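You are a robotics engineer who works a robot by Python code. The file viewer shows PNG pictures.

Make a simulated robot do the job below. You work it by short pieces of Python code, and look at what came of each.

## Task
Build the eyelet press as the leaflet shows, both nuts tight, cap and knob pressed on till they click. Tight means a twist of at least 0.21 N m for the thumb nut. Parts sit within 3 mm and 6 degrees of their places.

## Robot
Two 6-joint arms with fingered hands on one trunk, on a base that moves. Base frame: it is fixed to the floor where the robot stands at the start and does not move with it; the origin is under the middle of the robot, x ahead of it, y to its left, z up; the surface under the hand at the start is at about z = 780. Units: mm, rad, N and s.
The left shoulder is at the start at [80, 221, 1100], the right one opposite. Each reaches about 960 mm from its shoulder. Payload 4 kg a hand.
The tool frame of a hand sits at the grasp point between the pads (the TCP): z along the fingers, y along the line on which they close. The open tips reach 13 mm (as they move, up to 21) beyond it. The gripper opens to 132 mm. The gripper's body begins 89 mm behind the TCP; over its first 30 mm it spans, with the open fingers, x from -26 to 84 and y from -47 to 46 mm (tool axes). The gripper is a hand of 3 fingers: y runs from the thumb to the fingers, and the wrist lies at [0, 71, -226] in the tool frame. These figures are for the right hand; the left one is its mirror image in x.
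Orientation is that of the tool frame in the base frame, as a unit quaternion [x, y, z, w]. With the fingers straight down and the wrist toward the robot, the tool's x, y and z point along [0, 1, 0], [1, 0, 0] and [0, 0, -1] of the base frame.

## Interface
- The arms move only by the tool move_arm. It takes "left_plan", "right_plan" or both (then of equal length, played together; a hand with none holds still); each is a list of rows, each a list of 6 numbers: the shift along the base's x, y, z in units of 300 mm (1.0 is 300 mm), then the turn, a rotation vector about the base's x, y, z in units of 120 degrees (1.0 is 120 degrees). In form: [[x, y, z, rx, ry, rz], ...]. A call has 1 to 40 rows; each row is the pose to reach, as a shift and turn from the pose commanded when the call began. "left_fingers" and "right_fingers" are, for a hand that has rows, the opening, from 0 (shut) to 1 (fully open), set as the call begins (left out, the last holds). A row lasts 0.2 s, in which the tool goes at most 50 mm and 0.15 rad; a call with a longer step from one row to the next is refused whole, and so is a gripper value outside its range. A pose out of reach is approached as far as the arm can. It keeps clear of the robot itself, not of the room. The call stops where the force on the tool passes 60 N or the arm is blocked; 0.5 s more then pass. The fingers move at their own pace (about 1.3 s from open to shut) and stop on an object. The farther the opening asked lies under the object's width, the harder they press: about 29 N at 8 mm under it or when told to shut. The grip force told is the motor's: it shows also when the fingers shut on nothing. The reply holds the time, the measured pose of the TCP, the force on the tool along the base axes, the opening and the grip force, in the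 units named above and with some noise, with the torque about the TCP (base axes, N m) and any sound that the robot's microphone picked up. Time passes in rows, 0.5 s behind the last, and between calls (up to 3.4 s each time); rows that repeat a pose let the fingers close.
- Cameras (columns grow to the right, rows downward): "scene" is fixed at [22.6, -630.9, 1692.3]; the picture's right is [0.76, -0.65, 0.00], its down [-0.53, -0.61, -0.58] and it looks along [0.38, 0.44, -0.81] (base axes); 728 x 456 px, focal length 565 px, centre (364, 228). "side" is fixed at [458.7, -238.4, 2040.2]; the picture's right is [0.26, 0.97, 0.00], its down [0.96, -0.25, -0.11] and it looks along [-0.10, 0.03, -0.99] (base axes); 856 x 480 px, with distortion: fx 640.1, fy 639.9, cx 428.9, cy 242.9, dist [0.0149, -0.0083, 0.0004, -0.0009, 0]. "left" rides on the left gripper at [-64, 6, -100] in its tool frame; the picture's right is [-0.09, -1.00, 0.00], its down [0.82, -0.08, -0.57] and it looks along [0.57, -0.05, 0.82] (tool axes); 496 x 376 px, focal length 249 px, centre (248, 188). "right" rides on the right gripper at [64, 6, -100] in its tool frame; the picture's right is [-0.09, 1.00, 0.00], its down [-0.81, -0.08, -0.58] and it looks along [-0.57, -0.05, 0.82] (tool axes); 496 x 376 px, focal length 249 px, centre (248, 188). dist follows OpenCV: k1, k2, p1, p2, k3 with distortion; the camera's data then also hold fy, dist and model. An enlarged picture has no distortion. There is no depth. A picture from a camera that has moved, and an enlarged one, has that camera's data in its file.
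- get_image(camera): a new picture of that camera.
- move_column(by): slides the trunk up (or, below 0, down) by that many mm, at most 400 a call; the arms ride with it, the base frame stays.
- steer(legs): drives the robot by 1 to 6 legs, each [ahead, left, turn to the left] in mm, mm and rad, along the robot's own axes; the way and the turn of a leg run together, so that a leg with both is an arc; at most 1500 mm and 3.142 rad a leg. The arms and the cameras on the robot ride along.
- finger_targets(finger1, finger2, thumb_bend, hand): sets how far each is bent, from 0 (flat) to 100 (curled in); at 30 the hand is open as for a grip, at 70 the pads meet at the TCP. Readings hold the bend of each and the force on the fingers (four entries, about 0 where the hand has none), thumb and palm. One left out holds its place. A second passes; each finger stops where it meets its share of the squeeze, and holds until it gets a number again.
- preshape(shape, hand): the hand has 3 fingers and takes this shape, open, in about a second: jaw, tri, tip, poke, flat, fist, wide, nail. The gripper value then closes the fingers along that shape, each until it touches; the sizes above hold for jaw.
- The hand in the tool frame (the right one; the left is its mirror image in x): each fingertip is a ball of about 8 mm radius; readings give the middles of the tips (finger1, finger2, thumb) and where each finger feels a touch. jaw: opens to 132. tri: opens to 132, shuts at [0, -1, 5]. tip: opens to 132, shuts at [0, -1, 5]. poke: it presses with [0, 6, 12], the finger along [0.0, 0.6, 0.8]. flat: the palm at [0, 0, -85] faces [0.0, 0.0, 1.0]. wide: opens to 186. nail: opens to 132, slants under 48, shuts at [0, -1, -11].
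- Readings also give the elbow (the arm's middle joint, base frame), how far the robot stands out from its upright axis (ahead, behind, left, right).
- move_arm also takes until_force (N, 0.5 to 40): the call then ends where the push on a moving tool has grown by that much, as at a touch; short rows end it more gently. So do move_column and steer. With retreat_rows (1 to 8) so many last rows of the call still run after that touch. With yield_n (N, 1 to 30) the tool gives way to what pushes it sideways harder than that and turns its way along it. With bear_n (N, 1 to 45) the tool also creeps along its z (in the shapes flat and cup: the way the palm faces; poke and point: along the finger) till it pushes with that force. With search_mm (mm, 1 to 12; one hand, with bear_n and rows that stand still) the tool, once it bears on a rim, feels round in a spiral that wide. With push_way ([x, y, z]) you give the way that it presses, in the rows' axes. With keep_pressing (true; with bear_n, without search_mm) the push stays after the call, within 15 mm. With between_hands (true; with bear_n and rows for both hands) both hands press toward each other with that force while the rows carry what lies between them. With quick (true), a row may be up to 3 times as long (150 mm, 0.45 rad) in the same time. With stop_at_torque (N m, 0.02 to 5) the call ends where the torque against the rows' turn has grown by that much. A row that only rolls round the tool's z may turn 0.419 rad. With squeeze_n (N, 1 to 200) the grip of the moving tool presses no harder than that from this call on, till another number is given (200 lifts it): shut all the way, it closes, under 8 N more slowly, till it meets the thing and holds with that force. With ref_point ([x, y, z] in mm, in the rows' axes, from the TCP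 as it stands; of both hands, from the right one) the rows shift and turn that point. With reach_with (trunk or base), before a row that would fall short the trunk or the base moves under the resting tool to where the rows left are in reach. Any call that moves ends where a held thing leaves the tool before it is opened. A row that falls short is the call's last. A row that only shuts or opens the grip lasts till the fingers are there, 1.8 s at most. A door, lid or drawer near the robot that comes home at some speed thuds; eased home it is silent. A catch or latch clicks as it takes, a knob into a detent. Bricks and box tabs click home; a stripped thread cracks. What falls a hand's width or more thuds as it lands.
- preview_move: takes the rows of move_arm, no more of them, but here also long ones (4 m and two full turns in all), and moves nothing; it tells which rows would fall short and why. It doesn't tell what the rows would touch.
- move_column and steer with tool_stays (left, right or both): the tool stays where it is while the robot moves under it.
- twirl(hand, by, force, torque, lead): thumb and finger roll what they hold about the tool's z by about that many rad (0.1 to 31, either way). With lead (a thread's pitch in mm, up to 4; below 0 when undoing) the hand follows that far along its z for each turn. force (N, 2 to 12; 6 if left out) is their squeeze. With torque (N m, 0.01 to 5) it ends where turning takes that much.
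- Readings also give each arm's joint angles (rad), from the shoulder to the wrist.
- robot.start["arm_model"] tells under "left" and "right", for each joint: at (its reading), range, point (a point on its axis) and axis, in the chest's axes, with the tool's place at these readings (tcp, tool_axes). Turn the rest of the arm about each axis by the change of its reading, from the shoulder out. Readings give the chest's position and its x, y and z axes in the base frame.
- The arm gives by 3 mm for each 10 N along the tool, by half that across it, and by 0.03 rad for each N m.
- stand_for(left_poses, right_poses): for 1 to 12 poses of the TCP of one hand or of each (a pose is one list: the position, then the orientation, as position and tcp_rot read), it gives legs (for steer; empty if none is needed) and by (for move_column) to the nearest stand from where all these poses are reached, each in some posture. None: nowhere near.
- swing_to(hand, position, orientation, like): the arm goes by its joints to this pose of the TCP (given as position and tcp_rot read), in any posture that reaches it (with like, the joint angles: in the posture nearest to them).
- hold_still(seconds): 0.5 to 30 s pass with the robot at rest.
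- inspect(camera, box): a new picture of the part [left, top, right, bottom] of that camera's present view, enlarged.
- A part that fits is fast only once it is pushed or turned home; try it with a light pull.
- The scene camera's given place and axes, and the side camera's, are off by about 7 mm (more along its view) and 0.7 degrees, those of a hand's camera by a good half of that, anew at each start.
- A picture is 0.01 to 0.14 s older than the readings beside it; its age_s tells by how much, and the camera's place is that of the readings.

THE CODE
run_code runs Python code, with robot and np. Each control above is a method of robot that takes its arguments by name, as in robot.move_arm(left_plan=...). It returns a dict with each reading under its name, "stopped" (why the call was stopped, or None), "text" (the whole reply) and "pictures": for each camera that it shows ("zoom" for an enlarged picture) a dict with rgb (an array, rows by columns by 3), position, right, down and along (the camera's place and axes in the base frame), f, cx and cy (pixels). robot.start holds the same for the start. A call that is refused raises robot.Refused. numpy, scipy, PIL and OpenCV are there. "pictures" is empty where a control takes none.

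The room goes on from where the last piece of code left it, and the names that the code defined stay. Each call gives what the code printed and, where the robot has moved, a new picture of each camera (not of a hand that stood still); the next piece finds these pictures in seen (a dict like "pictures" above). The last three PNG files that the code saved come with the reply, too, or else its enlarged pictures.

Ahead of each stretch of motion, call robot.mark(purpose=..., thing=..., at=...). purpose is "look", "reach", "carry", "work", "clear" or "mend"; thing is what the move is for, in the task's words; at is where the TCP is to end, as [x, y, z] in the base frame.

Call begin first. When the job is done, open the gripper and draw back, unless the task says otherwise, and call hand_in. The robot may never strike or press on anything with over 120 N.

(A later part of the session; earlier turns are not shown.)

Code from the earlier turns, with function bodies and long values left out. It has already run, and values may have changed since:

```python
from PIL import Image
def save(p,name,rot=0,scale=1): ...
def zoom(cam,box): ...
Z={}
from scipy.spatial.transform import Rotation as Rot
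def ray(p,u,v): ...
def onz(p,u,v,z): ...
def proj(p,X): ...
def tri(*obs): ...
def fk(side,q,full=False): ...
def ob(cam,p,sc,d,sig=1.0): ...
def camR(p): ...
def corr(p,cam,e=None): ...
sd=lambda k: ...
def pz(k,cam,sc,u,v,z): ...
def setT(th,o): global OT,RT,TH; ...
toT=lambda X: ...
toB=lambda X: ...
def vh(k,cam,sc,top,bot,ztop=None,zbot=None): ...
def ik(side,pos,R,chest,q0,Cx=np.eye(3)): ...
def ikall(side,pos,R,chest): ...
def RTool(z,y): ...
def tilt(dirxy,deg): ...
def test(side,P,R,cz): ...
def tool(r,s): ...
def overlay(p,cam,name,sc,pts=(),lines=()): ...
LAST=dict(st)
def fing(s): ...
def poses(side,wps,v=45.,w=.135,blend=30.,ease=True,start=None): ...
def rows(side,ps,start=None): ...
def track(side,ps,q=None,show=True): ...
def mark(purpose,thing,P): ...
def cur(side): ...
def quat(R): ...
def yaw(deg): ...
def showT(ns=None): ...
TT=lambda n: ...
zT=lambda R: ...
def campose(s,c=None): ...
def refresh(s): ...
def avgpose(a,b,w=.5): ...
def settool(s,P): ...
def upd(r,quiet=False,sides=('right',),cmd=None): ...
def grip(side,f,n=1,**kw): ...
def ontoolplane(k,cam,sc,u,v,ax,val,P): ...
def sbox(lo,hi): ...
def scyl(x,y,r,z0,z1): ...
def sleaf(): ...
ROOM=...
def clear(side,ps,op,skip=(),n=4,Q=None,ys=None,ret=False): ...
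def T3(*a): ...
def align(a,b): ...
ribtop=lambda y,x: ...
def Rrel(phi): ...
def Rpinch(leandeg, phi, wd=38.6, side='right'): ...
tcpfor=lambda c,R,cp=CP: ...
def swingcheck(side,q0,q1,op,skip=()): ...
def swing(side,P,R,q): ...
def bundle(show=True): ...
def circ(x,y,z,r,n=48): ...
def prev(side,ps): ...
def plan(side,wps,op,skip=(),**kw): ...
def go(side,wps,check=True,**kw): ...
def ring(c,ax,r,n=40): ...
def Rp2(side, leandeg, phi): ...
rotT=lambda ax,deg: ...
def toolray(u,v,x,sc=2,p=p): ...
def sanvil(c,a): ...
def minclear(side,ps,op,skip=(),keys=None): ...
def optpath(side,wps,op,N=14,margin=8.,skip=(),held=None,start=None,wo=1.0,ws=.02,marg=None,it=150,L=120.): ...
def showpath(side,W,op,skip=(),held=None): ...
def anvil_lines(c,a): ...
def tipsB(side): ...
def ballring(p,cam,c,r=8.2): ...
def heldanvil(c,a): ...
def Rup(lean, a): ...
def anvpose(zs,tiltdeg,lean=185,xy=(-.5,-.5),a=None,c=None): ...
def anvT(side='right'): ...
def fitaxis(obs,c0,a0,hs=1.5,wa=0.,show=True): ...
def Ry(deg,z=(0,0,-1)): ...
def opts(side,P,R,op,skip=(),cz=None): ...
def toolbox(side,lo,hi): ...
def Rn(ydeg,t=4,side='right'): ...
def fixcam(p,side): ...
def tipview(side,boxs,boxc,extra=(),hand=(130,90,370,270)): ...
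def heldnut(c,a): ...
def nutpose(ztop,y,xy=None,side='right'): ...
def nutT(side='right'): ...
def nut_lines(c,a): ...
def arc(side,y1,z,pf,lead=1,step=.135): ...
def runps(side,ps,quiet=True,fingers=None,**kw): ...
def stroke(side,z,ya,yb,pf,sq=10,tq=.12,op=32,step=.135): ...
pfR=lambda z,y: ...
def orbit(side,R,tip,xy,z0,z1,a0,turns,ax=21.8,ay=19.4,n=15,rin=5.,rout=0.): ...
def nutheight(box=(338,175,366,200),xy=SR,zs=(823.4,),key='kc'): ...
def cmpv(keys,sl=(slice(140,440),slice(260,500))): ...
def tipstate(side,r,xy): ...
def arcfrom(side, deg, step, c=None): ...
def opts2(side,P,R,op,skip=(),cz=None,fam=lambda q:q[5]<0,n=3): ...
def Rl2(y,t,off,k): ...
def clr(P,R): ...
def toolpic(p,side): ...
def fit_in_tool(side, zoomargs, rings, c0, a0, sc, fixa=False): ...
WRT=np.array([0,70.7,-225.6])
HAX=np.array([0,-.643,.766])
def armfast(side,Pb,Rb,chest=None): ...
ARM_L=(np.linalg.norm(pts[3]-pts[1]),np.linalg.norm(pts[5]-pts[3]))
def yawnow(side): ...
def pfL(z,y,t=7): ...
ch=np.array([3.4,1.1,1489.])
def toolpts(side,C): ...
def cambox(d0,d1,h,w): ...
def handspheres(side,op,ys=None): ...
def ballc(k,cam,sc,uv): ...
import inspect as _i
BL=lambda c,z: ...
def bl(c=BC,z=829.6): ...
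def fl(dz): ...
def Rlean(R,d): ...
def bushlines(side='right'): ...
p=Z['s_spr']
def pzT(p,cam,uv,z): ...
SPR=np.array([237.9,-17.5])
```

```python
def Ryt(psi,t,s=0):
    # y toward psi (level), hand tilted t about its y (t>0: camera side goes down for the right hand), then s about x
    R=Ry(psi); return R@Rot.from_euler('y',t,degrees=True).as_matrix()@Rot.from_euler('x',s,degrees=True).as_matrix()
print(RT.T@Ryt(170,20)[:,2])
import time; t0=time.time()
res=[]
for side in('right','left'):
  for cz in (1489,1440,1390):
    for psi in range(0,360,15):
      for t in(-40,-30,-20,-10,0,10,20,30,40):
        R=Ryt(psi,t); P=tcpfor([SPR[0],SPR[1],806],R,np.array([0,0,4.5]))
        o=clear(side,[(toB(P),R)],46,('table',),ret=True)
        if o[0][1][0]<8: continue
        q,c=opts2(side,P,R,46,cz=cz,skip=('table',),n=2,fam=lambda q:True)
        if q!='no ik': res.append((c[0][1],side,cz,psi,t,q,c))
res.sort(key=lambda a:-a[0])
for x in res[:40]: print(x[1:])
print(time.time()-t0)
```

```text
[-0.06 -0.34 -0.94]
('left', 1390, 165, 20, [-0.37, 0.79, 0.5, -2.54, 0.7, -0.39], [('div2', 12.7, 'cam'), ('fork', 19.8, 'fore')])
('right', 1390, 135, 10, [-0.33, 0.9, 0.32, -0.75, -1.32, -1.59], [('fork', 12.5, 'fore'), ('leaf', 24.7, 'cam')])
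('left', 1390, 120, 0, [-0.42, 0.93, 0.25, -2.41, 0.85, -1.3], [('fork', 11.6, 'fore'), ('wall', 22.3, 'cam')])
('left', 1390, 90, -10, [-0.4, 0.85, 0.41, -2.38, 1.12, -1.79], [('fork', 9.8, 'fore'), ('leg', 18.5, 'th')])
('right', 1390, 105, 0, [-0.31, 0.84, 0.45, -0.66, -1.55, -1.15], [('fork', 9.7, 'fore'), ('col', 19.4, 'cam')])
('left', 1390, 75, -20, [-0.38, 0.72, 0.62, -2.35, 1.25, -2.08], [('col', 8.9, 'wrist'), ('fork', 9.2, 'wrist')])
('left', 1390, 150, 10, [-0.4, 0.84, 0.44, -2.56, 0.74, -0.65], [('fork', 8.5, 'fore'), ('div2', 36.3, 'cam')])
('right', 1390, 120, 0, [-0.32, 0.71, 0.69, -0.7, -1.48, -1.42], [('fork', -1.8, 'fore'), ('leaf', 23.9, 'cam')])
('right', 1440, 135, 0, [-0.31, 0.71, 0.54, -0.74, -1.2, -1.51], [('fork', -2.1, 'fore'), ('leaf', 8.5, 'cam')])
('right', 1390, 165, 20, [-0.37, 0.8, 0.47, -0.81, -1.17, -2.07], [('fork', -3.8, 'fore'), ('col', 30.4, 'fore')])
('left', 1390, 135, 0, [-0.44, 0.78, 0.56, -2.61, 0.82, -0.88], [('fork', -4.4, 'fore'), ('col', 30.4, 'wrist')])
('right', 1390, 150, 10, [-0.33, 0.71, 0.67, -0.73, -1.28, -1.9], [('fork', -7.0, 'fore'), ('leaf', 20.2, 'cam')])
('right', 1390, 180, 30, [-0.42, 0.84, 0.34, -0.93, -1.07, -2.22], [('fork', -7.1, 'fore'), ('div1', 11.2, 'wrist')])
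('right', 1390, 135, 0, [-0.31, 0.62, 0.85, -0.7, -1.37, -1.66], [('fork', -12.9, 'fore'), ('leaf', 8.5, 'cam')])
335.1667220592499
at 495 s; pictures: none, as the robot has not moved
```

```python
def evalposes(side,Ps,Rs,op,chest,skip=()):
    """Ps T-frame (n,3), Rs base (n,3,3) -> q2,q4,q6,spare,hand clearance,arm clearance"""
    Pb=toB(Ps); q2,q4,q6,sp,E=armfast(side,Pb,Rs,chest); H,r,nm=handspheres(side,op)
    X=toT((np.einsum('nij,kj->nki',Rs,H)+Pb[:,None]).reshape(-1,3)); W=Pb+Rs@(WRT); t=np.linspace(0,1,10)
    A=toT((W[:,None]*(1-t)[None,:,None]+E[:,None]*t[None,:,None]).reshape(-1,3)); ra=np.linspace(42,62,10)
    ch_=np.full(len(Ps),1e3); ca=ch_.copy()
    for k,f in ROOM.items():
        if k not in skip: ch_=np.minimum(ch_,(f(X).reshape(len(Ps),-1)-r).min(1))
        ca=np.minimum(ca,(f(A).reshape(len(Ps),-1)-ra).min(1))
    return q2,q4,q6,sp,ch_,ca
G=[(psi,t,s) for psi in range(60,200,10) for t in range(-20,41,10) for s in (0,)]
Rs=np.array([Ryt(*g) for g in G]); Ps=np.array([tcpfor([SPR[0],SPR[1],808],R,np.array([0,0,4.5])) for R in Rs])
for dx,dy in((0,0),(60,0),(100,0),(150,0),(0,100),(60,100),(100,100),(100,200),(0,200)):
    for cz in (1390,1440,1489,1550):
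        c=np.r_[(RT@np.array([dx,dy,0.]))[:2]+ch[:2],cz]
        q2,q4,q6,sp,h,a=evalposes('right',Ps,Rs,46,c,skip=('table',))
        sc=np.where((q4>.35)&(sp>2)&(q6<1.92),np.minimum(h,a),-99); i=sc.argmax()
        if sc[i]>0: print(dx,dy,cz,G[i],'q4 %.2f q6 %.2f hand %.0f arm %.0f'%(q4[i],q6[i],h[i],a[i]))
```

```text
0 0 1390 (110, 0, 0) q4 0.57 q6 1.55 hand 22 arm 3
0 0 1440 (130, 0, 0) q4 0.46 q6 1.23 hand 13 arm 4
60 0 1390 (100, 10, 0) q4 0.56 q6 1.78 hand 12 arm 18
60 0 1440 (90, 0, 0) q4 0.50 q6 1.67 hand 15 arm 24
60 0 1489 (120, 0, 0) q4 0.46 q6 1.31 hand 24 arm 14
100 0 1440 (70, 0, 0) q4 0.69 q6 1.90 hand 21 arm 25
100 0 1489 (130, 10, 0) q4 0.48 q6 1.37 hand 23 arm 22
100 0 1550 (140, 0, 0) q4 0.47 q6 1.05 hand 5 arm 7
150 0 1440 (100, 10, 0) q4 0.91 q6 1.88 hand 12 arm 12
150 0 1489 (70, 0, 0) q4 0.70 q6 1.85 hand 21 arm 29
150 0 1550 (110, 0, 0) q4 0.49 q6 1.39 hand 22 arm 28
0 100 1390 (60, 0, 0) q4 0.51 q6 1.88 hand 14 arm 20
0 100 1440 (90, 0, 0) q4 0.47 q6 1.56 hand 15 arm 22
0 100 1489 (120, 0, 0) q4 0.46 q6 1.18 hand 24 arm 12
60 100 1440 (70, 0, 0) q4 0.83 q6 1.88 hand 21 arm 13
60 100 1489 (70, 0, 0) q4 0.43 q6 1.64 hand 21 arm 29
60 100 1550 (120, 0, 0) q4 0.43 q6 1.12 hand 24 arm 17
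100 100 1440 (90, 10, 0) q4 0.95 q6 1.87 hand 9 arm 7
100 100 1489 (70, 0, 0) q4 0.81 q6 1.81 hand 21 arm 25
100 100 1550 (130, 10, 0) q4 0.50 q6 1.19 hand 23 arm 28
100 200 1489 (60, 0, 0) q4 0.98 q6 1.85 hand 14 arm 19
100 200 1550 (70, 0, 0) q4 0.64 q6 1.56 hand 21 arm 29
0 200 1390 (90, 10, 0) q4 0.76 q6 1.75 hand 9 arm 5
0 200 1440 (70, 0, 0) q4 0.62 q6 1.70 hand 21 arm 20
0 200 1489 (130, 10, 0) q4 0.56 q6 1.13 hand 23 arm 18
0 200 1550 (140, 0, 0) q4 0.47 q6 0.76 hand 5 arm 4
at 495 s; pictures: none, as the robot has not moved
```

```python
G=[(psi,t,s) for psi in range(60,200,5) for t in range(-20,36,5) for s in (-6,0,6)]
Rs=np.array([Ryt(*g) for g in G]); Ps=np.array([tcpfor([SPR[0],SPR[1],808],R,np.array([0,0,4.5])) for R in Rs])
_WRT,_HAX=WRT.copy(),HAX.copy(); print(WRT,HAX,ARM_L)
for side in('right','left'):
    for cz in (1300,1340,1370,1400,1430,1460):
        c=np.r_[ch[:2],cz]
        q2,q4,q6,sp,h,a=evalposes(side,Ps,Rs,46,c,skip=('table',))
        sc=np.where((q4>.36)&(sp>2)&(q6<1.92),np.minimum(h,a),-99)
        for s0 in (0,None):
            s2=np.where([(g[2]==0) or s0 is None for g in G],sc,-99); i=s2.argmax()
            if s2[i]>0: print(side,cz,G[i],'q4 %.2f sp %.0f q6 %.2f hand %.0f arm %.0f'%(q4[i],sp[i],q6[i],h[i],a[i]))
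```

```text
[   0.    70.7 -225.6] [ 0.   -0.64  0.77] (np.float64(376.869274417536), np.float64(344.11869055123145))
right 1300 (100, 10, 0) q4 0.45 sp 5 q6 1.82 hand 12 arm 6
right 1300 (115, 15, -6) q4 0.39 sp 3 q6 1.70 hand 13 arm 12
right 1340 (95, 5, 0) q4 0.38 sp 3 q6 1.73 hand 19 arm 16
right 1340 (110, 10, -6) q4 0.42 sp 4 q6 1.64 hand 22 arm 19
right 1370 (110, 5, 0) q4 0.40 sp 3 q6 1.57 hand 24 arm 15
right 1370 (65, 0, -6) q4 0.36 sp 2 q6 1.78 hand 19 arm 29
right 1400 (125, 5, 0) q4 0.43 sp 4 q6 1.39 hand 24 arm 9
right 1400 (120, 5, -6) q4 0.38 sp 2 q6 1.39 hand 19 arm 23
right 1430 (125, 0, 0) q4 0.47 sp 6 q6 1.30 hand 18 arm 6
right 1430 (120, 0, -6) q4 0.45 sp 5 q6 1.31 hand 13 arm 17
right 1460 (190, -5, 0) q4 0.90 sp 43 q6 0.69 hand 2 arm 8
right 1460 (165, 5, -6) q4 0.39 sp 3 q6 0.88 hand 21 arm 13
left 1300 (60, -20, 0) q4 0.86 sp 37 q6 1.63 hand 21 arm 22
left 1300 (80, -15, 6) q4 0.91 sp 43 q6 1.49 hand 25 arm 24
left 1340 (60, -20, 0) q4 0.68 sp 20 q6 1.53 hand 21 arm 25
left 1340 (80, -15, 6) q4 0.75 sp 26 q6 1.40 hand 25 arm 26
left 1370 (150, 15, 0) q4 0.48 sp 7 q6 0.83 hand 28 arm 21
left 1370 (145, 15, 6) q4 0.62 sp 15 q6 0.86 hand 27 arm 26
left 1400 (70, -20, 0) q4 0.44 sp 5 q6 1.25 hand 14 arm 20
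left 1400 (150, 15, 6) q4 0.48 sp 7 q6 0.72 hand 23 arm 21
left 1430 (185, 25, 0) q4 0.51 sp 8 q6 0.47 hand 4 arm 13
left 1430 (165, 20, 6) q4 0.37 sp 2 q6 0.50 hand 14 arm 20
left 1460 (190, 30, 6) q4 0.46 sp 5 q6 0.23 hand 2 arm 11
at 495 s; pictures: none, as the robot has not moved
```

```python
ROOM['spring']=scyl(SPR[0],SPR[1],12,781,820)
CP3=np.array([0,1.5,4.5])
for g in ((115,5,-3),(120,5,-4),(110,5,-3),(115,5,0)):
    Rs_=Ryt(*g); Psp=tcpfor([SPR[0],SPR[1],805],Rs_,CP3)
    for cz in (1369,1379): print(g,cz,opts2('right',Psp,Rs_,46,cz=cz,skip=('table','spring'),n=3))
Rsp=Ryt(117,5,-3); Psp=tcpfor([SPR[0],SPR[1],805],Rsp,CP3); DZ=115
P0,R0=cur('right')
from scipy.spatial.transform import Slerp
def sl(Ra,Rb,t): return Slerp([0,1],Rot.from_matrix([Ra,Rb]))(t).as_matrix()
wps=[(np.array([-5,10,1000.]),sl(R0,Rsp,.15)),(np.array([70,55,1030.]),sl(R0,Rsp,.5)),(np.array([190,45,1000.]),sl(R0,Rsp,.9)),(Psp+[0,0,DZ],Rsp)]
W=optpath('right',wps,50,N=14,margin=22); showpath('right',W,50)
ps=plan('right',W,50,blend=15)
```

```text
(115, 5, -3) 1369 ([-0.29, 0.82, 0.55, -0.63, -1.55, -1.41], [('fork', 5.7, 'fore'), ('leg', 23.8, 'th'), ('leaf', 27.2, 'cam')])
(115, 5, -3) 1379 ([-0.29, 0.85, 0.46, -0.63, -1.51, -1.37], [('fork', 11.4, 'fore'), ('leg', 23.8, 'th'), ('leaf', 27.2, 'cam')])
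(120, 5, -4) 1369 ([-0.29, 0.78, 0.62, -0.63, -1.53, -1.5], [('fork', 2.2, 'fore'), ('leaf', 20.9, 'cam'), ('leg', 27.1, 'th')])
(120, 5, -4) 1379 ([-0.29, 0.81, 0.55, -0.63, -1.49, -1.47], [('fork', 7.0, 'fore'), ('leaf', 20.9, 'cam'), ('leg', 27.1, 'th')])
(110, 5, -3) 1369 ([-0.29, 0.86, 0.47, -0.61, -1.57, -1.32], [('fork', 11.1, 'fore'), ('leg', 20.5, 'th'), ('leaf', 32.0, 'cam')])
(110, 5, -3) 1379 ([-0.29, 0.91, 0.34, -0.61, -1.5, -1.27], [('fork', 19.0, 'fore'), ('leg', 20.5, 'th'), ('leaf', 32.0, 'cam')])
(115, 5, 0) 1369 ([-0.31, 0.84, 0.5, -0.68, -1.55, -1.38], [('fork', 4.0, 'fore'), ('leg', 25.6, 'th'), ('div2', 27.3, 'wrist')])
(115, 5, 0) 1379 ([-0.31, 0.88, 0.39, -0.68, -1.5, -1.33], [('fork', 10.8, 'fore'), ('leg', 25.6, 'th'), ('div2', 27.3, 'wrist')])
[  5.6  13.7 971.6] [ 0.89  0.2  -0.41] [-0.18  0.98  0.1 ] [(19.3, 'bushon', 'thtip'), (27.0, 'head', 'nail'), (27.4, 'arm', 'nail')]
[ 20.4  35.9 979.3] [ 0.85  0.15 -0.51] [-0.18  0.98 -0.02] [(31.8, 'bushon', 'thtip'), (35.9, 'col', 'nail'), (38.4, 'arm', 'nail')]
[ 35.4  56.3 984.6] [ 0.8   0.09 -0.59] [-0.2   0.97 -0.12] [(22.8, 'col', 'nail'), (28.7, 'fork', 'nail'), (46.7, 'arm', 'nail')]
[ 51.3  73.7 987.6] [ 0.75  0.03 -0.67] [-0.22  0.95 -0.21] [(20.9, 'col', 'nail'), (20.9, 'fork', 'nail'), (55.0, 'arm', 'nail')]
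[ 68.5  86.5 988.4] [ 0.68 -0.03 -0.73] [-0.26  0.93 -0.27] [(18.4, 'fork', 'th'), (30.5, 'col', 'nail'), (62.5, 'arm', 'nail')]
[ 87.4  93.6 987.3] [ 0.61 -0.07 -0.79] [-0.3   0.9  -0.31] [(21.7, 'fork', 'th'), (37.3, 'col', 'nail'), (64.2, 'box', 'nail')]
[107.3  95.  984.4] [ 0.53 -0.1  -0.84] [-0.35  0.88 -0.32] [(24.7, 'fork', 'th'), (38.0, 'col', 'nail'), (61.7, 'box', 'nail')]
[127.6  91.1 979.8] [ 0.45 -0.12 -0.89] [-0.39  0.86 -0.31] [(21.6, 'fork', 'th'), (33.9, 'col', 'nail'), (59.0, 'box', 'nail')]
[147.6  81.9 973.4] [ 0.36 -0.12 -0.93] [-0.43  0.86 -0.28] [(18.6, 'fork', 'th'), (32.6, 'col', 'th'), (41.8, 'div1', 'nail')]
[166.6  67.5 965.3] [ 0.27 -0.11 -0.96] [-0.46  0.86 -0.23] [(24.5, 'div1', 'nail'), (28.9, 'fork', 'th'), (39.1, 'col', 'th')]
[185.   49.3 956.1] [ 0.17 -0.09 -0.98] [-0.47  0.87 -0.17] [(24.7, 'div1', 'nail'), (25.8, 'fork', 'cam'), (49.1, 'col', 'f1tip')]
[203.   28.2 946. ] [ 0.08 -0.07 -0.99] [-0.47  0.88 -0.1 ] [(22.0, 'fork', 'cam'), (38.7, 'div1', 'f2'), (43.8, 'col', 'f1tip')]
[221.    5.2 935.3] [-0.01 -0.03 -1.  ] [-0.47  0.88 -0.02] [(23.4, 'fork', 'cam'), (45.2, 'leaf', 'th'), (46.2, 'col', 'f1')]
[239.  -18.9 924.4] [-0.1   0.01 -0.99] [-0.45  0.89  0.05] [(24.0, 'leaf', 'palm'), (39.2, 'wall', 'blk'), (47.1, 'fork', 'cam')]
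14 rows, max err 0.0 qmin [-1.05 -0.17  0.55 -1.19 -1.9  -1.43] qmax [-0.29  0.81  1.68 -0.64 -1.53  0.06] qend [-0.29  0.81  0.55 -0.64 -1.53 -1.43] max dq 0.18
clear: [('bushon', (14.0, 'thtip', 0)), ('fork', (18.3, 'th', 5)), ('head', (19.0, 'thtip', 0)), ('col', (19.8, 'nail', 4)), ('arm', (22.8, 'thtip', 0)), ('leaf', (24.0, 'palm', 13))]
preview: every row is in reach
at 495 s; pictures: scene, side
```

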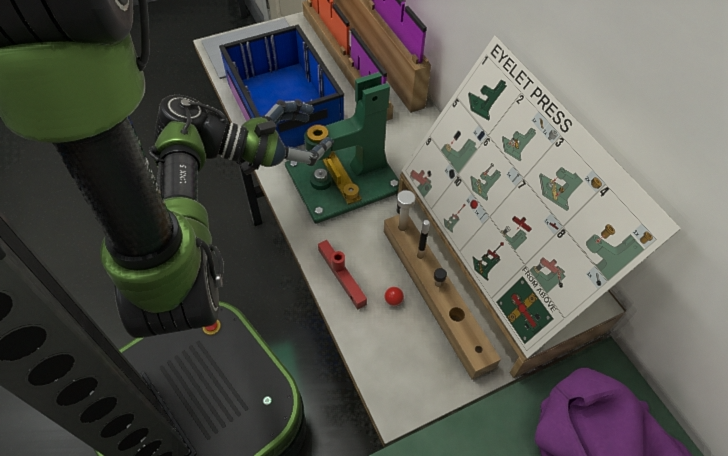

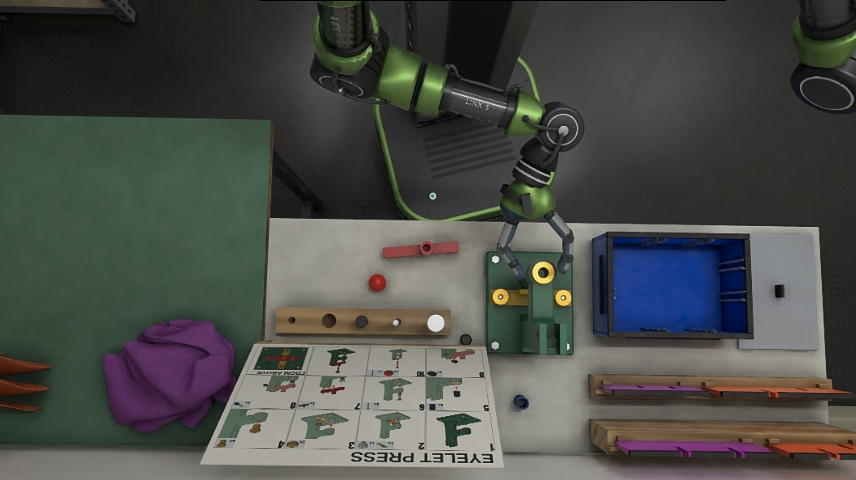

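```python
Rsp=Ryt(112,5,-3); Psp=tcpfor([SPR[0],SPR[1],805],Rsp,CP3); DZ=110
print(opts2('right',Psp,Rsp,46,cz=1379,skip=('table','spring'),n=3))
wps=[(np.array([-5,10,1000.]),sl(R0,Rsp,.15)),(np.array([70,85,1000.]),sl(R0,Rsp,.5)),(np.array([180,55,970.]),sl(R0,Rsp,.9)),(Psp+[0,0,DZ],Rsp)]
W=optpath('right',wps,50,N=14,margin=26)
W=[(P0+[-2,3,12],R0)]+W[1:]
ps=plan('right',W,50,blend=15,v=40,w=.12)
mark('reach','spring',Psp)
r=go('right',W,blend=15,v=40,w=.12,fingers=46/132)
SL=[circ(SPR[0],SPR[1],781,11.8),circ(SPR[0],SPR[1],820,11.8)]
tipview('right',(480,350,600,450),None,SL,hand=(100,100,400,376))
```

```text
([-0.29, 0.88, 0.4, -0.62, -1.51, -1.32], [('fork', 15.5, 'fore'), ('leg', 21.7, 'th'), ('leaf', 30.1, 'cam')])
16 rows, max err 0.0 qmin [-1.07 -0.19  0.42 -1.17 -1.9  -1.34] qmax [-0.29  0.87  1.71 -0.62 -1.52  0.08] qend [-0.29  0.87  0.42 -0.62 -1.52 -1.32] max dq 0.17
clear: [('fork', (20.9, 'th', 6)), ('bushon', (20.9, 'thtip', 0)), ('leaf', (22.2, 'palm', 15)), ('div1', (25.5, 'nail', 11)), ('col', (25.8, 'nail', 4)), ('head', (26.8, 'thtip', 0))]
preview: every row is in reach
t 498.8 stopped: None
right T [240.22 -18.1  918.7 ] z [-0.1, 0.016, -0.995] y [-0.365, 0.93, 0.052] F [ 1.13  0.42 -0.4 ] M [ 0.03  0.02 -0.02] open 45.8 grip 0.0 q [-0.29  0.85  0.47 -0.62 -1.54 -1.33]
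  > right joints allow a turn about the tool's z of: [0.0, -1.396]
  > stops so far: 1, the hardest at 61 N
at 499 s; pictures: scene, right, side, vs.png, vh.png
```

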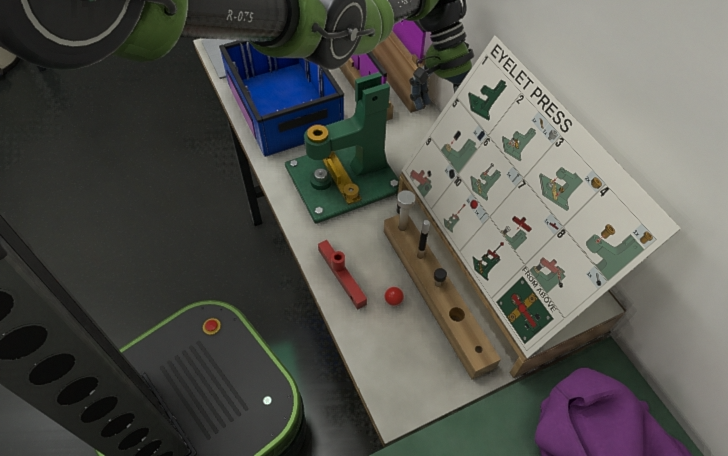

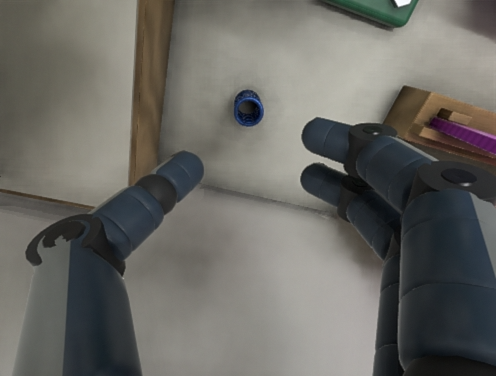

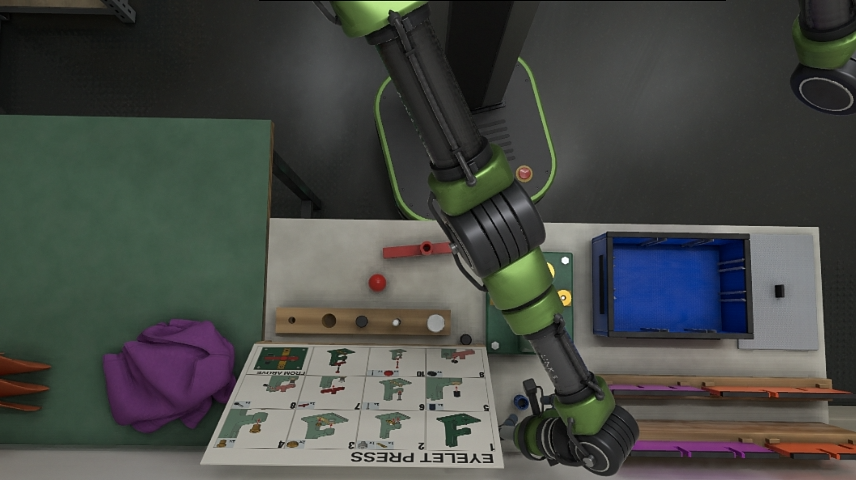

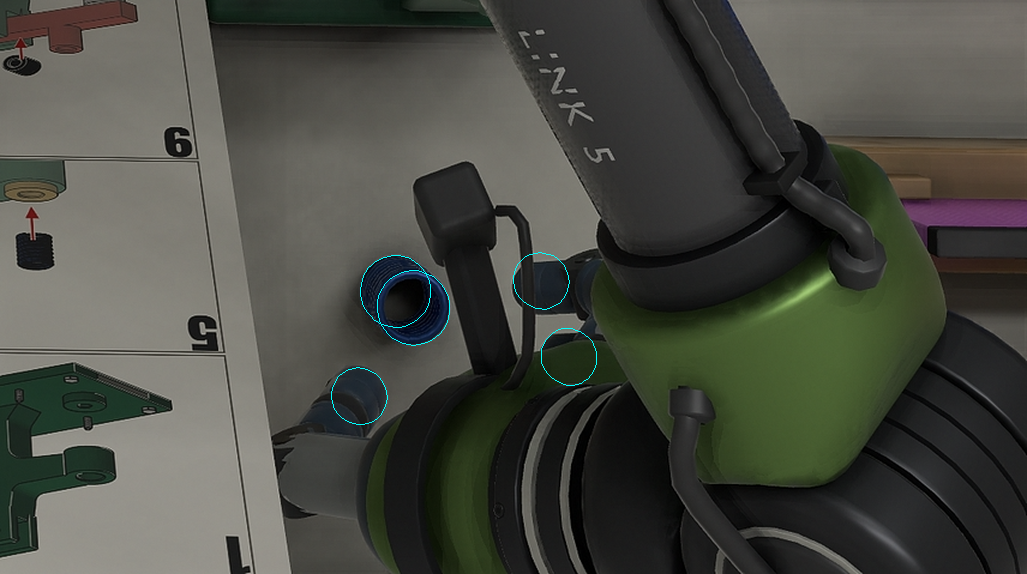

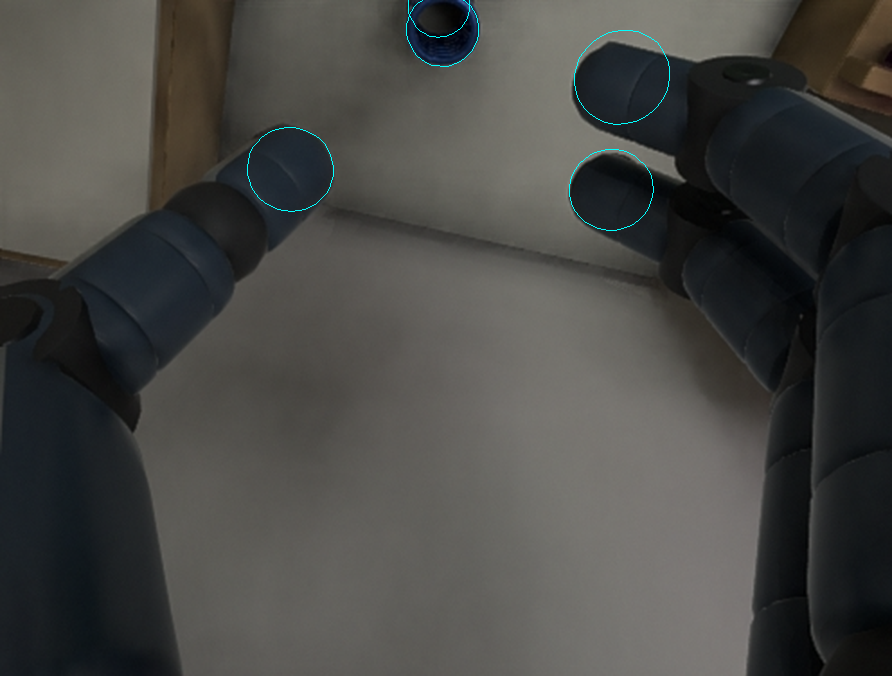

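```python
r=upd(robot.move_column(by=-108.0),False,('left','right'))
print(LAST['chest position'])
tipview('right',(480,350,600,450),None,SL,hand=(130,70,370,250))
```

```text
t 500.8 stopped: None
left T [-105.64  704.98  990.52] z [0.231, 0.418, -0.878] y [0.924, 0.189, 0.333] F [ 0.31  0.4  -0.4 ] M [0.01 0.   0.01] open 132.0 grip 0.1 q [ 0.72  0.65  1.36 -0.53 -2.02 -0.82]
right T [237.86 -18.76 808.93] z [-0.101, 0.015, -0.995] y [-0.365, 0.93, 0.051] F [-0.41 -0.01 -0.4 ] M [ 0.   -0.01 -0.03] open 45.8 grip 0.1 q [-0.29  0.84  0.48 -0.62 -1.54 -1.33]
  > stops so far: 1, the hardest at 61 N
[4.6, 2.2, 1382.0]
at 501 s; pictures: scene, right, left, side, vs.png, vh.png
```

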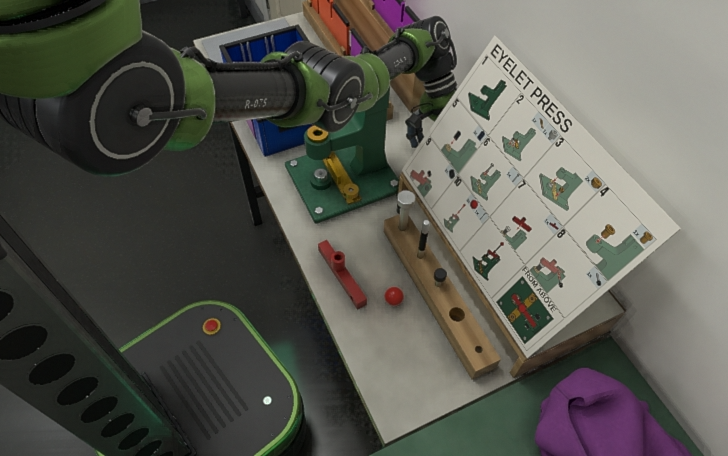

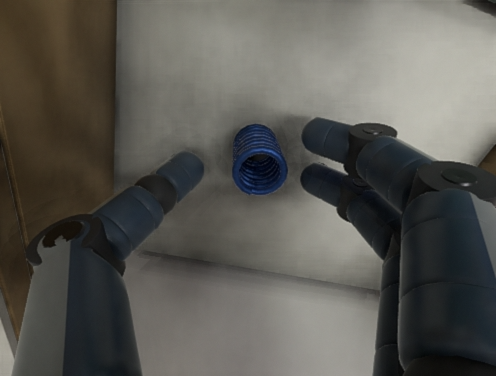

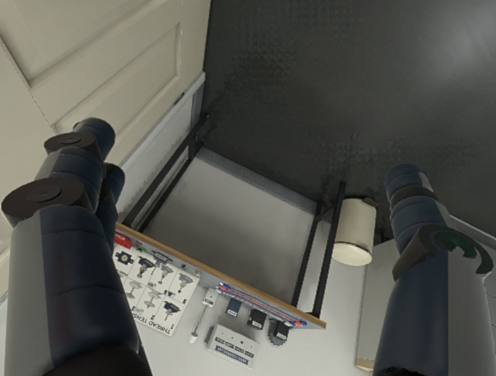

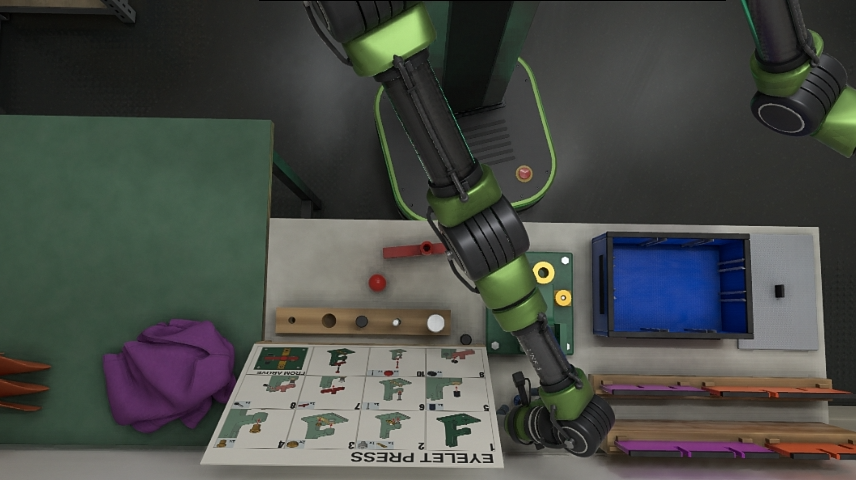

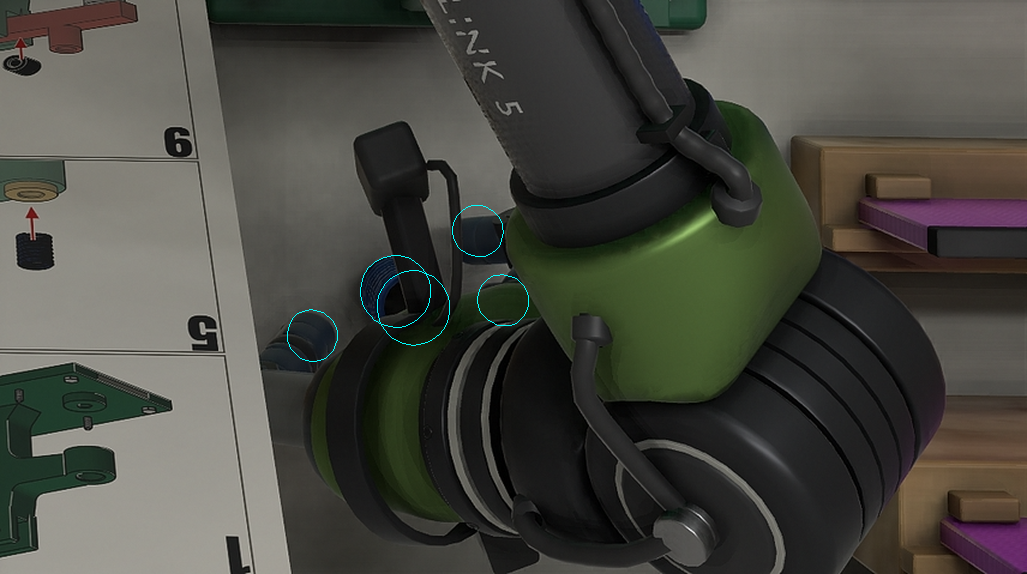

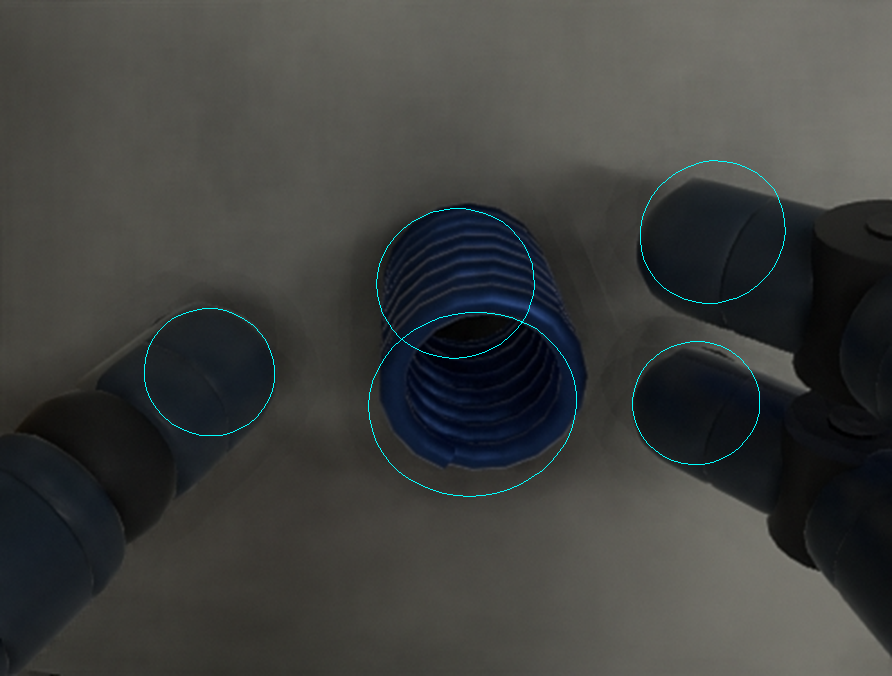

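```python
P0,R0=cur('right')
r=go('right',[(P0+[-1.6,0.4,-1.5],R0)],v=2.5,blend=1,ease=False,quiet=True)
r=grip('right',0,n=3,squeeze_n=7.5)
SL=[circ(SPR[0],SPR[1],781,11.8),circ(SPR[0],SPR[1],815,11.8)]
tipview('right',(480,350,600,450),None,SL,hand=(160,90,350,230))
```

```text
t 504.5 stopped: None
right T [235.52 -18.92 808.61] z [-0.1, 0.014, -0.995] y [-0.366, 0.929, 0.05] F [-0.87 -0.24  0.5 ] M [ 0.   -0.01  0.02] open 17.0 grip 5.9 q [-0.29  0.82  0.52 -0.62 -1.56 -1.34]
  > right_mean force: [0.01, 0.03, 0.0]
  > right_touch: [[7.4, 10.9, 3.6], [-8.1, 10.1, 4.9], [0.6, -10.5, 4.4]]
  > right joints allow a turn about the tool's z of: [0.0, -1.396]
  > stops so far: 1, the hardest at 61 N
right bend [65.0, 66.0, 65.0] ff [2.0, 3.5, 0.0, 0.0, 4.9, 0.0] tips [[12.3, 17.0, 4.4], [-11.5, 14.9, 4.7], [-0.7, -16.9, 4.7]]
at 505 s; pictures: scene, right, side, vs.png, vh.png
```

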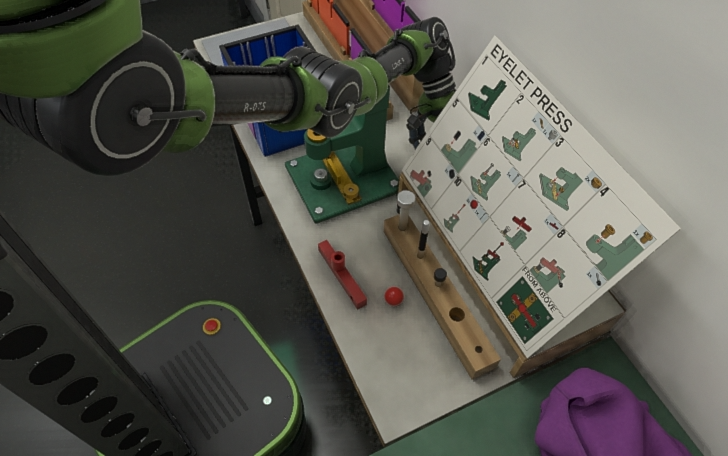

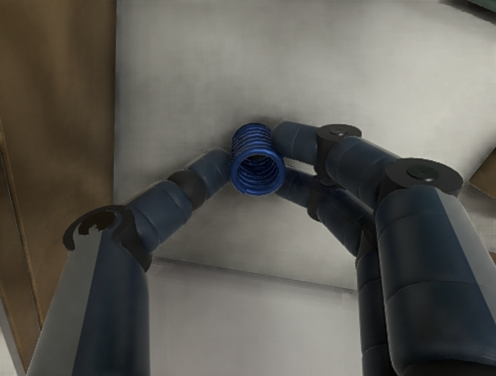

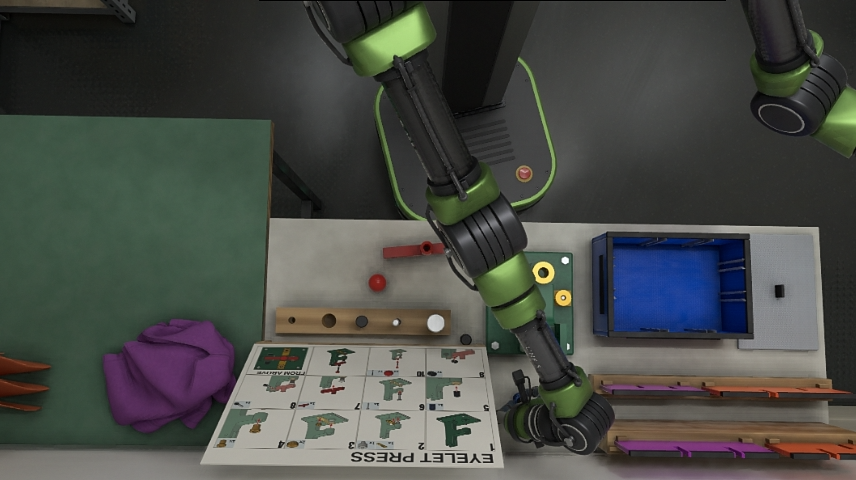

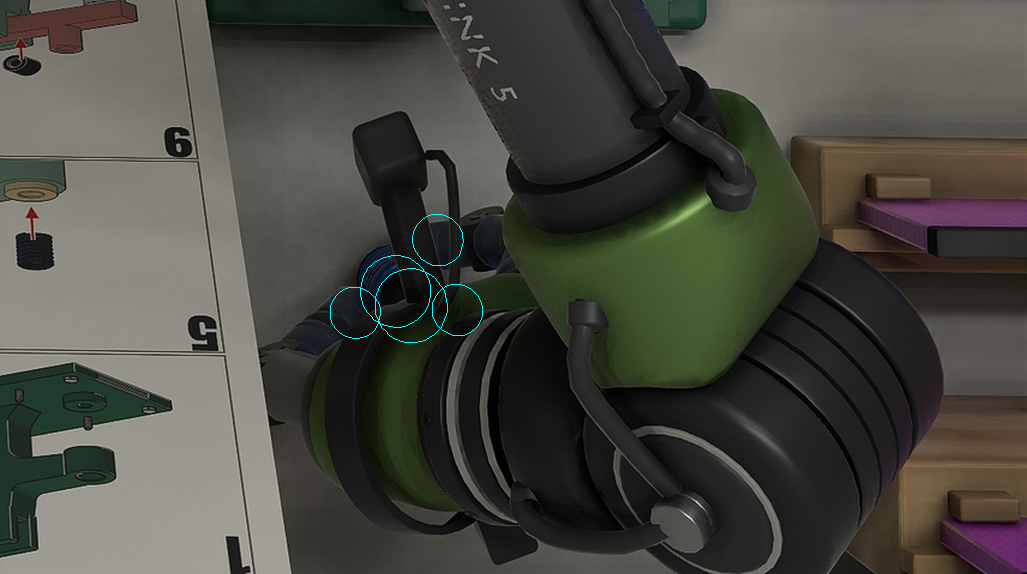

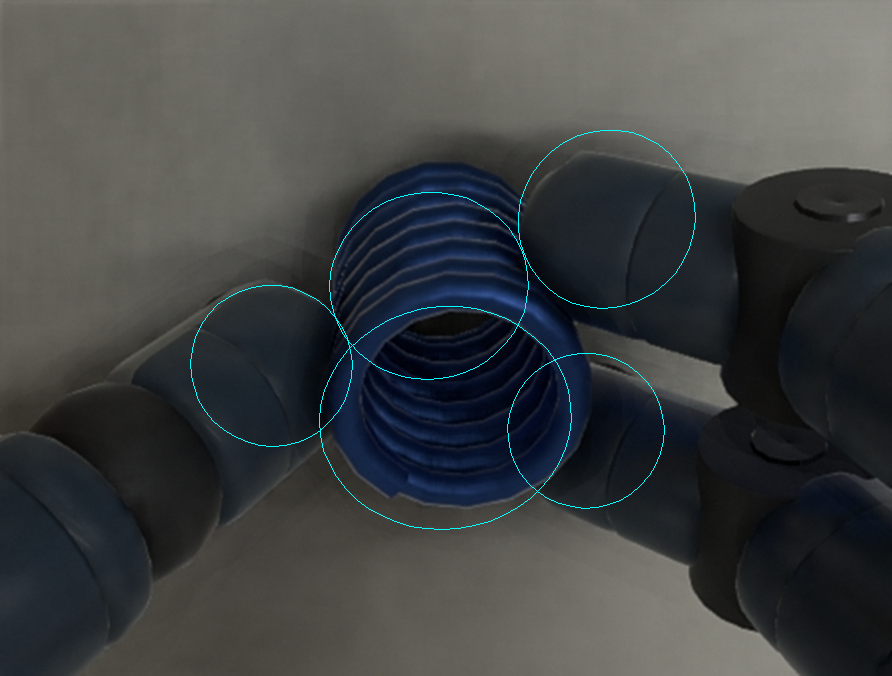

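```python
ROOM.pop('spring',None)
mark('carry','spring',[0,0,967])
r=upd(robot.move_column(by=195.0),False,('right',)); fing('right')
print(LAST['chest position']); ch=np.array(LAST['chest position'])
p=fixcam(zoom('right',(160,90,350,230)),'right'); Z['spr_h']=p; overlay(p,'right','/tmp/h.png',1.8)
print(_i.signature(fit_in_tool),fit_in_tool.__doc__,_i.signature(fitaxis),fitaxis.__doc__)
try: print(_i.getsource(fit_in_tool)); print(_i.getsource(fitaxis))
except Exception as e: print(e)
```

```text
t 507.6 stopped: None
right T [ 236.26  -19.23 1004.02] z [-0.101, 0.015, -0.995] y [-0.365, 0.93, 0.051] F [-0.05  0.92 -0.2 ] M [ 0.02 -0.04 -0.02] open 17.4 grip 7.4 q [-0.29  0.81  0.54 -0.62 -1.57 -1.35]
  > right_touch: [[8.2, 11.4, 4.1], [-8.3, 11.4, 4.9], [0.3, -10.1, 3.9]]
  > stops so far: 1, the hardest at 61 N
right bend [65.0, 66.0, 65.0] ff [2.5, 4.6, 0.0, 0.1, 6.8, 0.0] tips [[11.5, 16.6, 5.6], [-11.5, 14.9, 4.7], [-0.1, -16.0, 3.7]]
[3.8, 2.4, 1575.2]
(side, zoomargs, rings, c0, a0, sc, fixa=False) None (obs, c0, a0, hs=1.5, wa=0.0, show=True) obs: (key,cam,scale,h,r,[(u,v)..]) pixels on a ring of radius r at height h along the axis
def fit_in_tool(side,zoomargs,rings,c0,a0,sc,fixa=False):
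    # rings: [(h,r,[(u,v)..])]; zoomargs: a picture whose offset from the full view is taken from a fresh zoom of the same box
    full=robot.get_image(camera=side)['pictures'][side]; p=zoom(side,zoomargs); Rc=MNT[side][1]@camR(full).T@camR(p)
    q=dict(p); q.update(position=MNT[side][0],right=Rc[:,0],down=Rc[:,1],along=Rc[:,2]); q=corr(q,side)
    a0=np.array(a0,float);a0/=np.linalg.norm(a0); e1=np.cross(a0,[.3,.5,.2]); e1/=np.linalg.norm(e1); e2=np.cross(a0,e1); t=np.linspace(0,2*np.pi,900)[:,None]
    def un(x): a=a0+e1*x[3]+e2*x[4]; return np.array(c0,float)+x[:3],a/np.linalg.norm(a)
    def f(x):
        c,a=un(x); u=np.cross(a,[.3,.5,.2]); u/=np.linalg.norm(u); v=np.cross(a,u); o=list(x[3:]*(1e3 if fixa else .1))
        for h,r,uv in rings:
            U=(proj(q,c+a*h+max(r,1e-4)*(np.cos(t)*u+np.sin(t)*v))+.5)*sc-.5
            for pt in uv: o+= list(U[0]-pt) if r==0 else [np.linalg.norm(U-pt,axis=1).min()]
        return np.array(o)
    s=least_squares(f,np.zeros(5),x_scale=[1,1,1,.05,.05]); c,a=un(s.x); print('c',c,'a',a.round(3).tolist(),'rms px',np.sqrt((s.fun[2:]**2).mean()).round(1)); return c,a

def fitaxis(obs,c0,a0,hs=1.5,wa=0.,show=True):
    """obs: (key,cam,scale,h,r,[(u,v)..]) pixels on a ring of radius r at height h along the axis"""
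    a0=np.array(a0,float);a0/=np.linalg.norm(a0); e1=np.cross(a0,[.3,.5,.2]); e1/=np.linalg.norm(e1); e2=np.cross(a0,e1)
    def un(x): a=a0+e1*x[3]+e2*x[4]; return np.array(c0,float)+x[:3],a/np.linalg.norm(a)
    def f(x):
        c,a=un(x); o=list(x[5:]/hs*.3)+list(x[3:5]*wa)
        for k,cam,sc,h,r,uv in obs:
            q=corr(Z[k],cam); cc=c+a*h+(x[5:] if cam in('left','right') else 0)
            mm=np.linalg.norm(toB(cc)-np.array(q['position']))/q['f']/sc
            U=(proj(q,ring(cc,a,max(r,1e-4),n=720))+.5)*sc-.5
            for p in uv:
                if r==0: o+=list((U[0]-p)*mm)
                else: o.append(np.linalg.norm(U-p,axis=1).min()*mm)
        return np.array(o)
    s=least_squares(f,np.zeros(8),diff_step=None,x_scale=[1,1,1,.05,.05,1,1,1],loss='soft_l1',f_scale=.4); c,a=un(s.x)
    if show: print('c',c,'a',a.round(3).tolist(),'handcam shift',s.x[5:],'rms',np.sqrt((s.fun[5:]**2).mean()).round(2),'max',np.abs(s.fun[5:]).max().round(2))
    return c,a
at 508 s; pictures: scene, right, left, side, h.png
```

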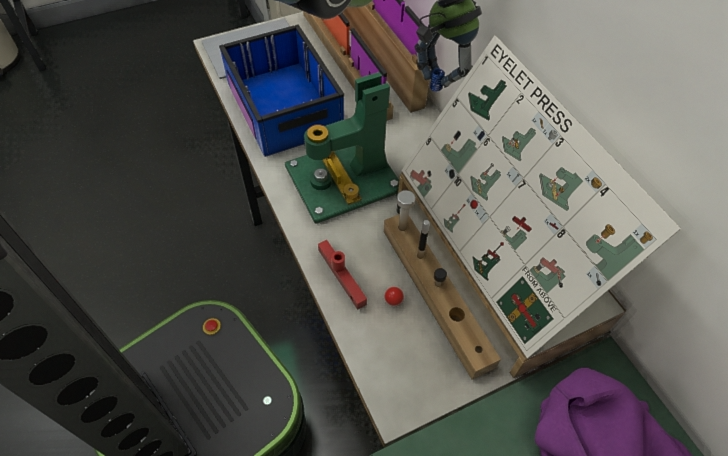

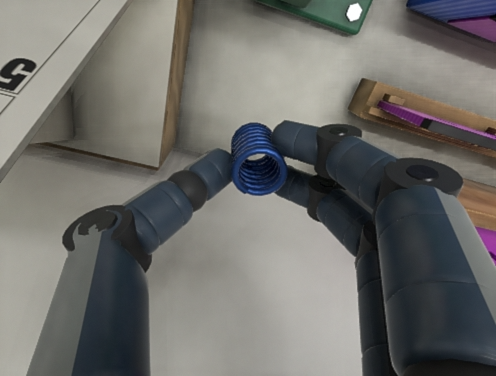

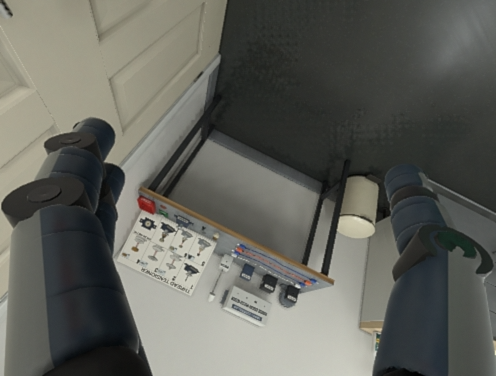

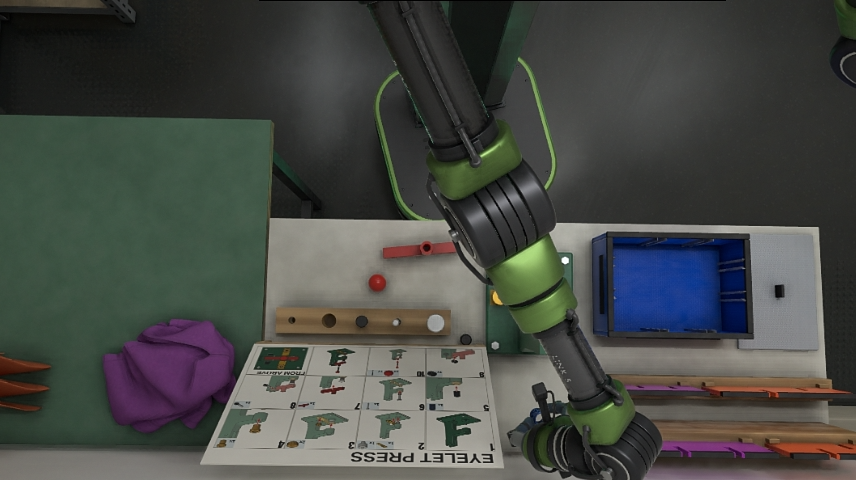

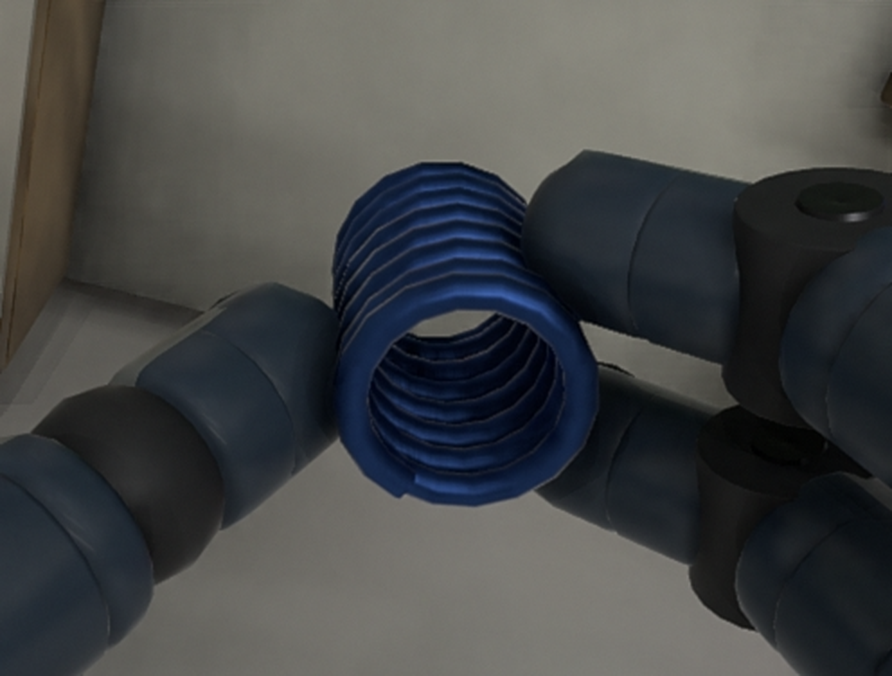

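```python
P0,R0=cur('right'); up=R0.T@np.array([0,0,1.]); print(up)
c,a=fit_in_tool('right',(160,90,350,230),[(32.6,10.5,[(352,400),(582,385),(468,289),(468,491),(385,325),(550,460),(555,318),(385,465)]),(1.4,10.5,[(440,173),(344,262),(375,195),(505,198),(440,346)])],[0,1.5,27],up,1.8)
c2,a2=fit_in_tool('right',(160,90,350,230),[(32.6,10.5,[(352,400),(582,385),(468,289),(468,491),(385,325),(550,460),(555,318),(385,465)]),(1.4,10.5,[(440,173),(344,262),(375,195),(505,198),(440,346)])],[0,1.5,27],up,1.8,fixa=True)
```

```text
[ 0.09  0.05 -0.99]
c [ 0.66  0.12 24.03] a [0.045, 0.089, -0.995] rms px 0.9
c [ 0.45  1.04 22.89] a [0.084, 0.054, -0.995] rms px 5.0
at 508 s; pictures: 1171_zoom.png, 1173_zoom.png
```

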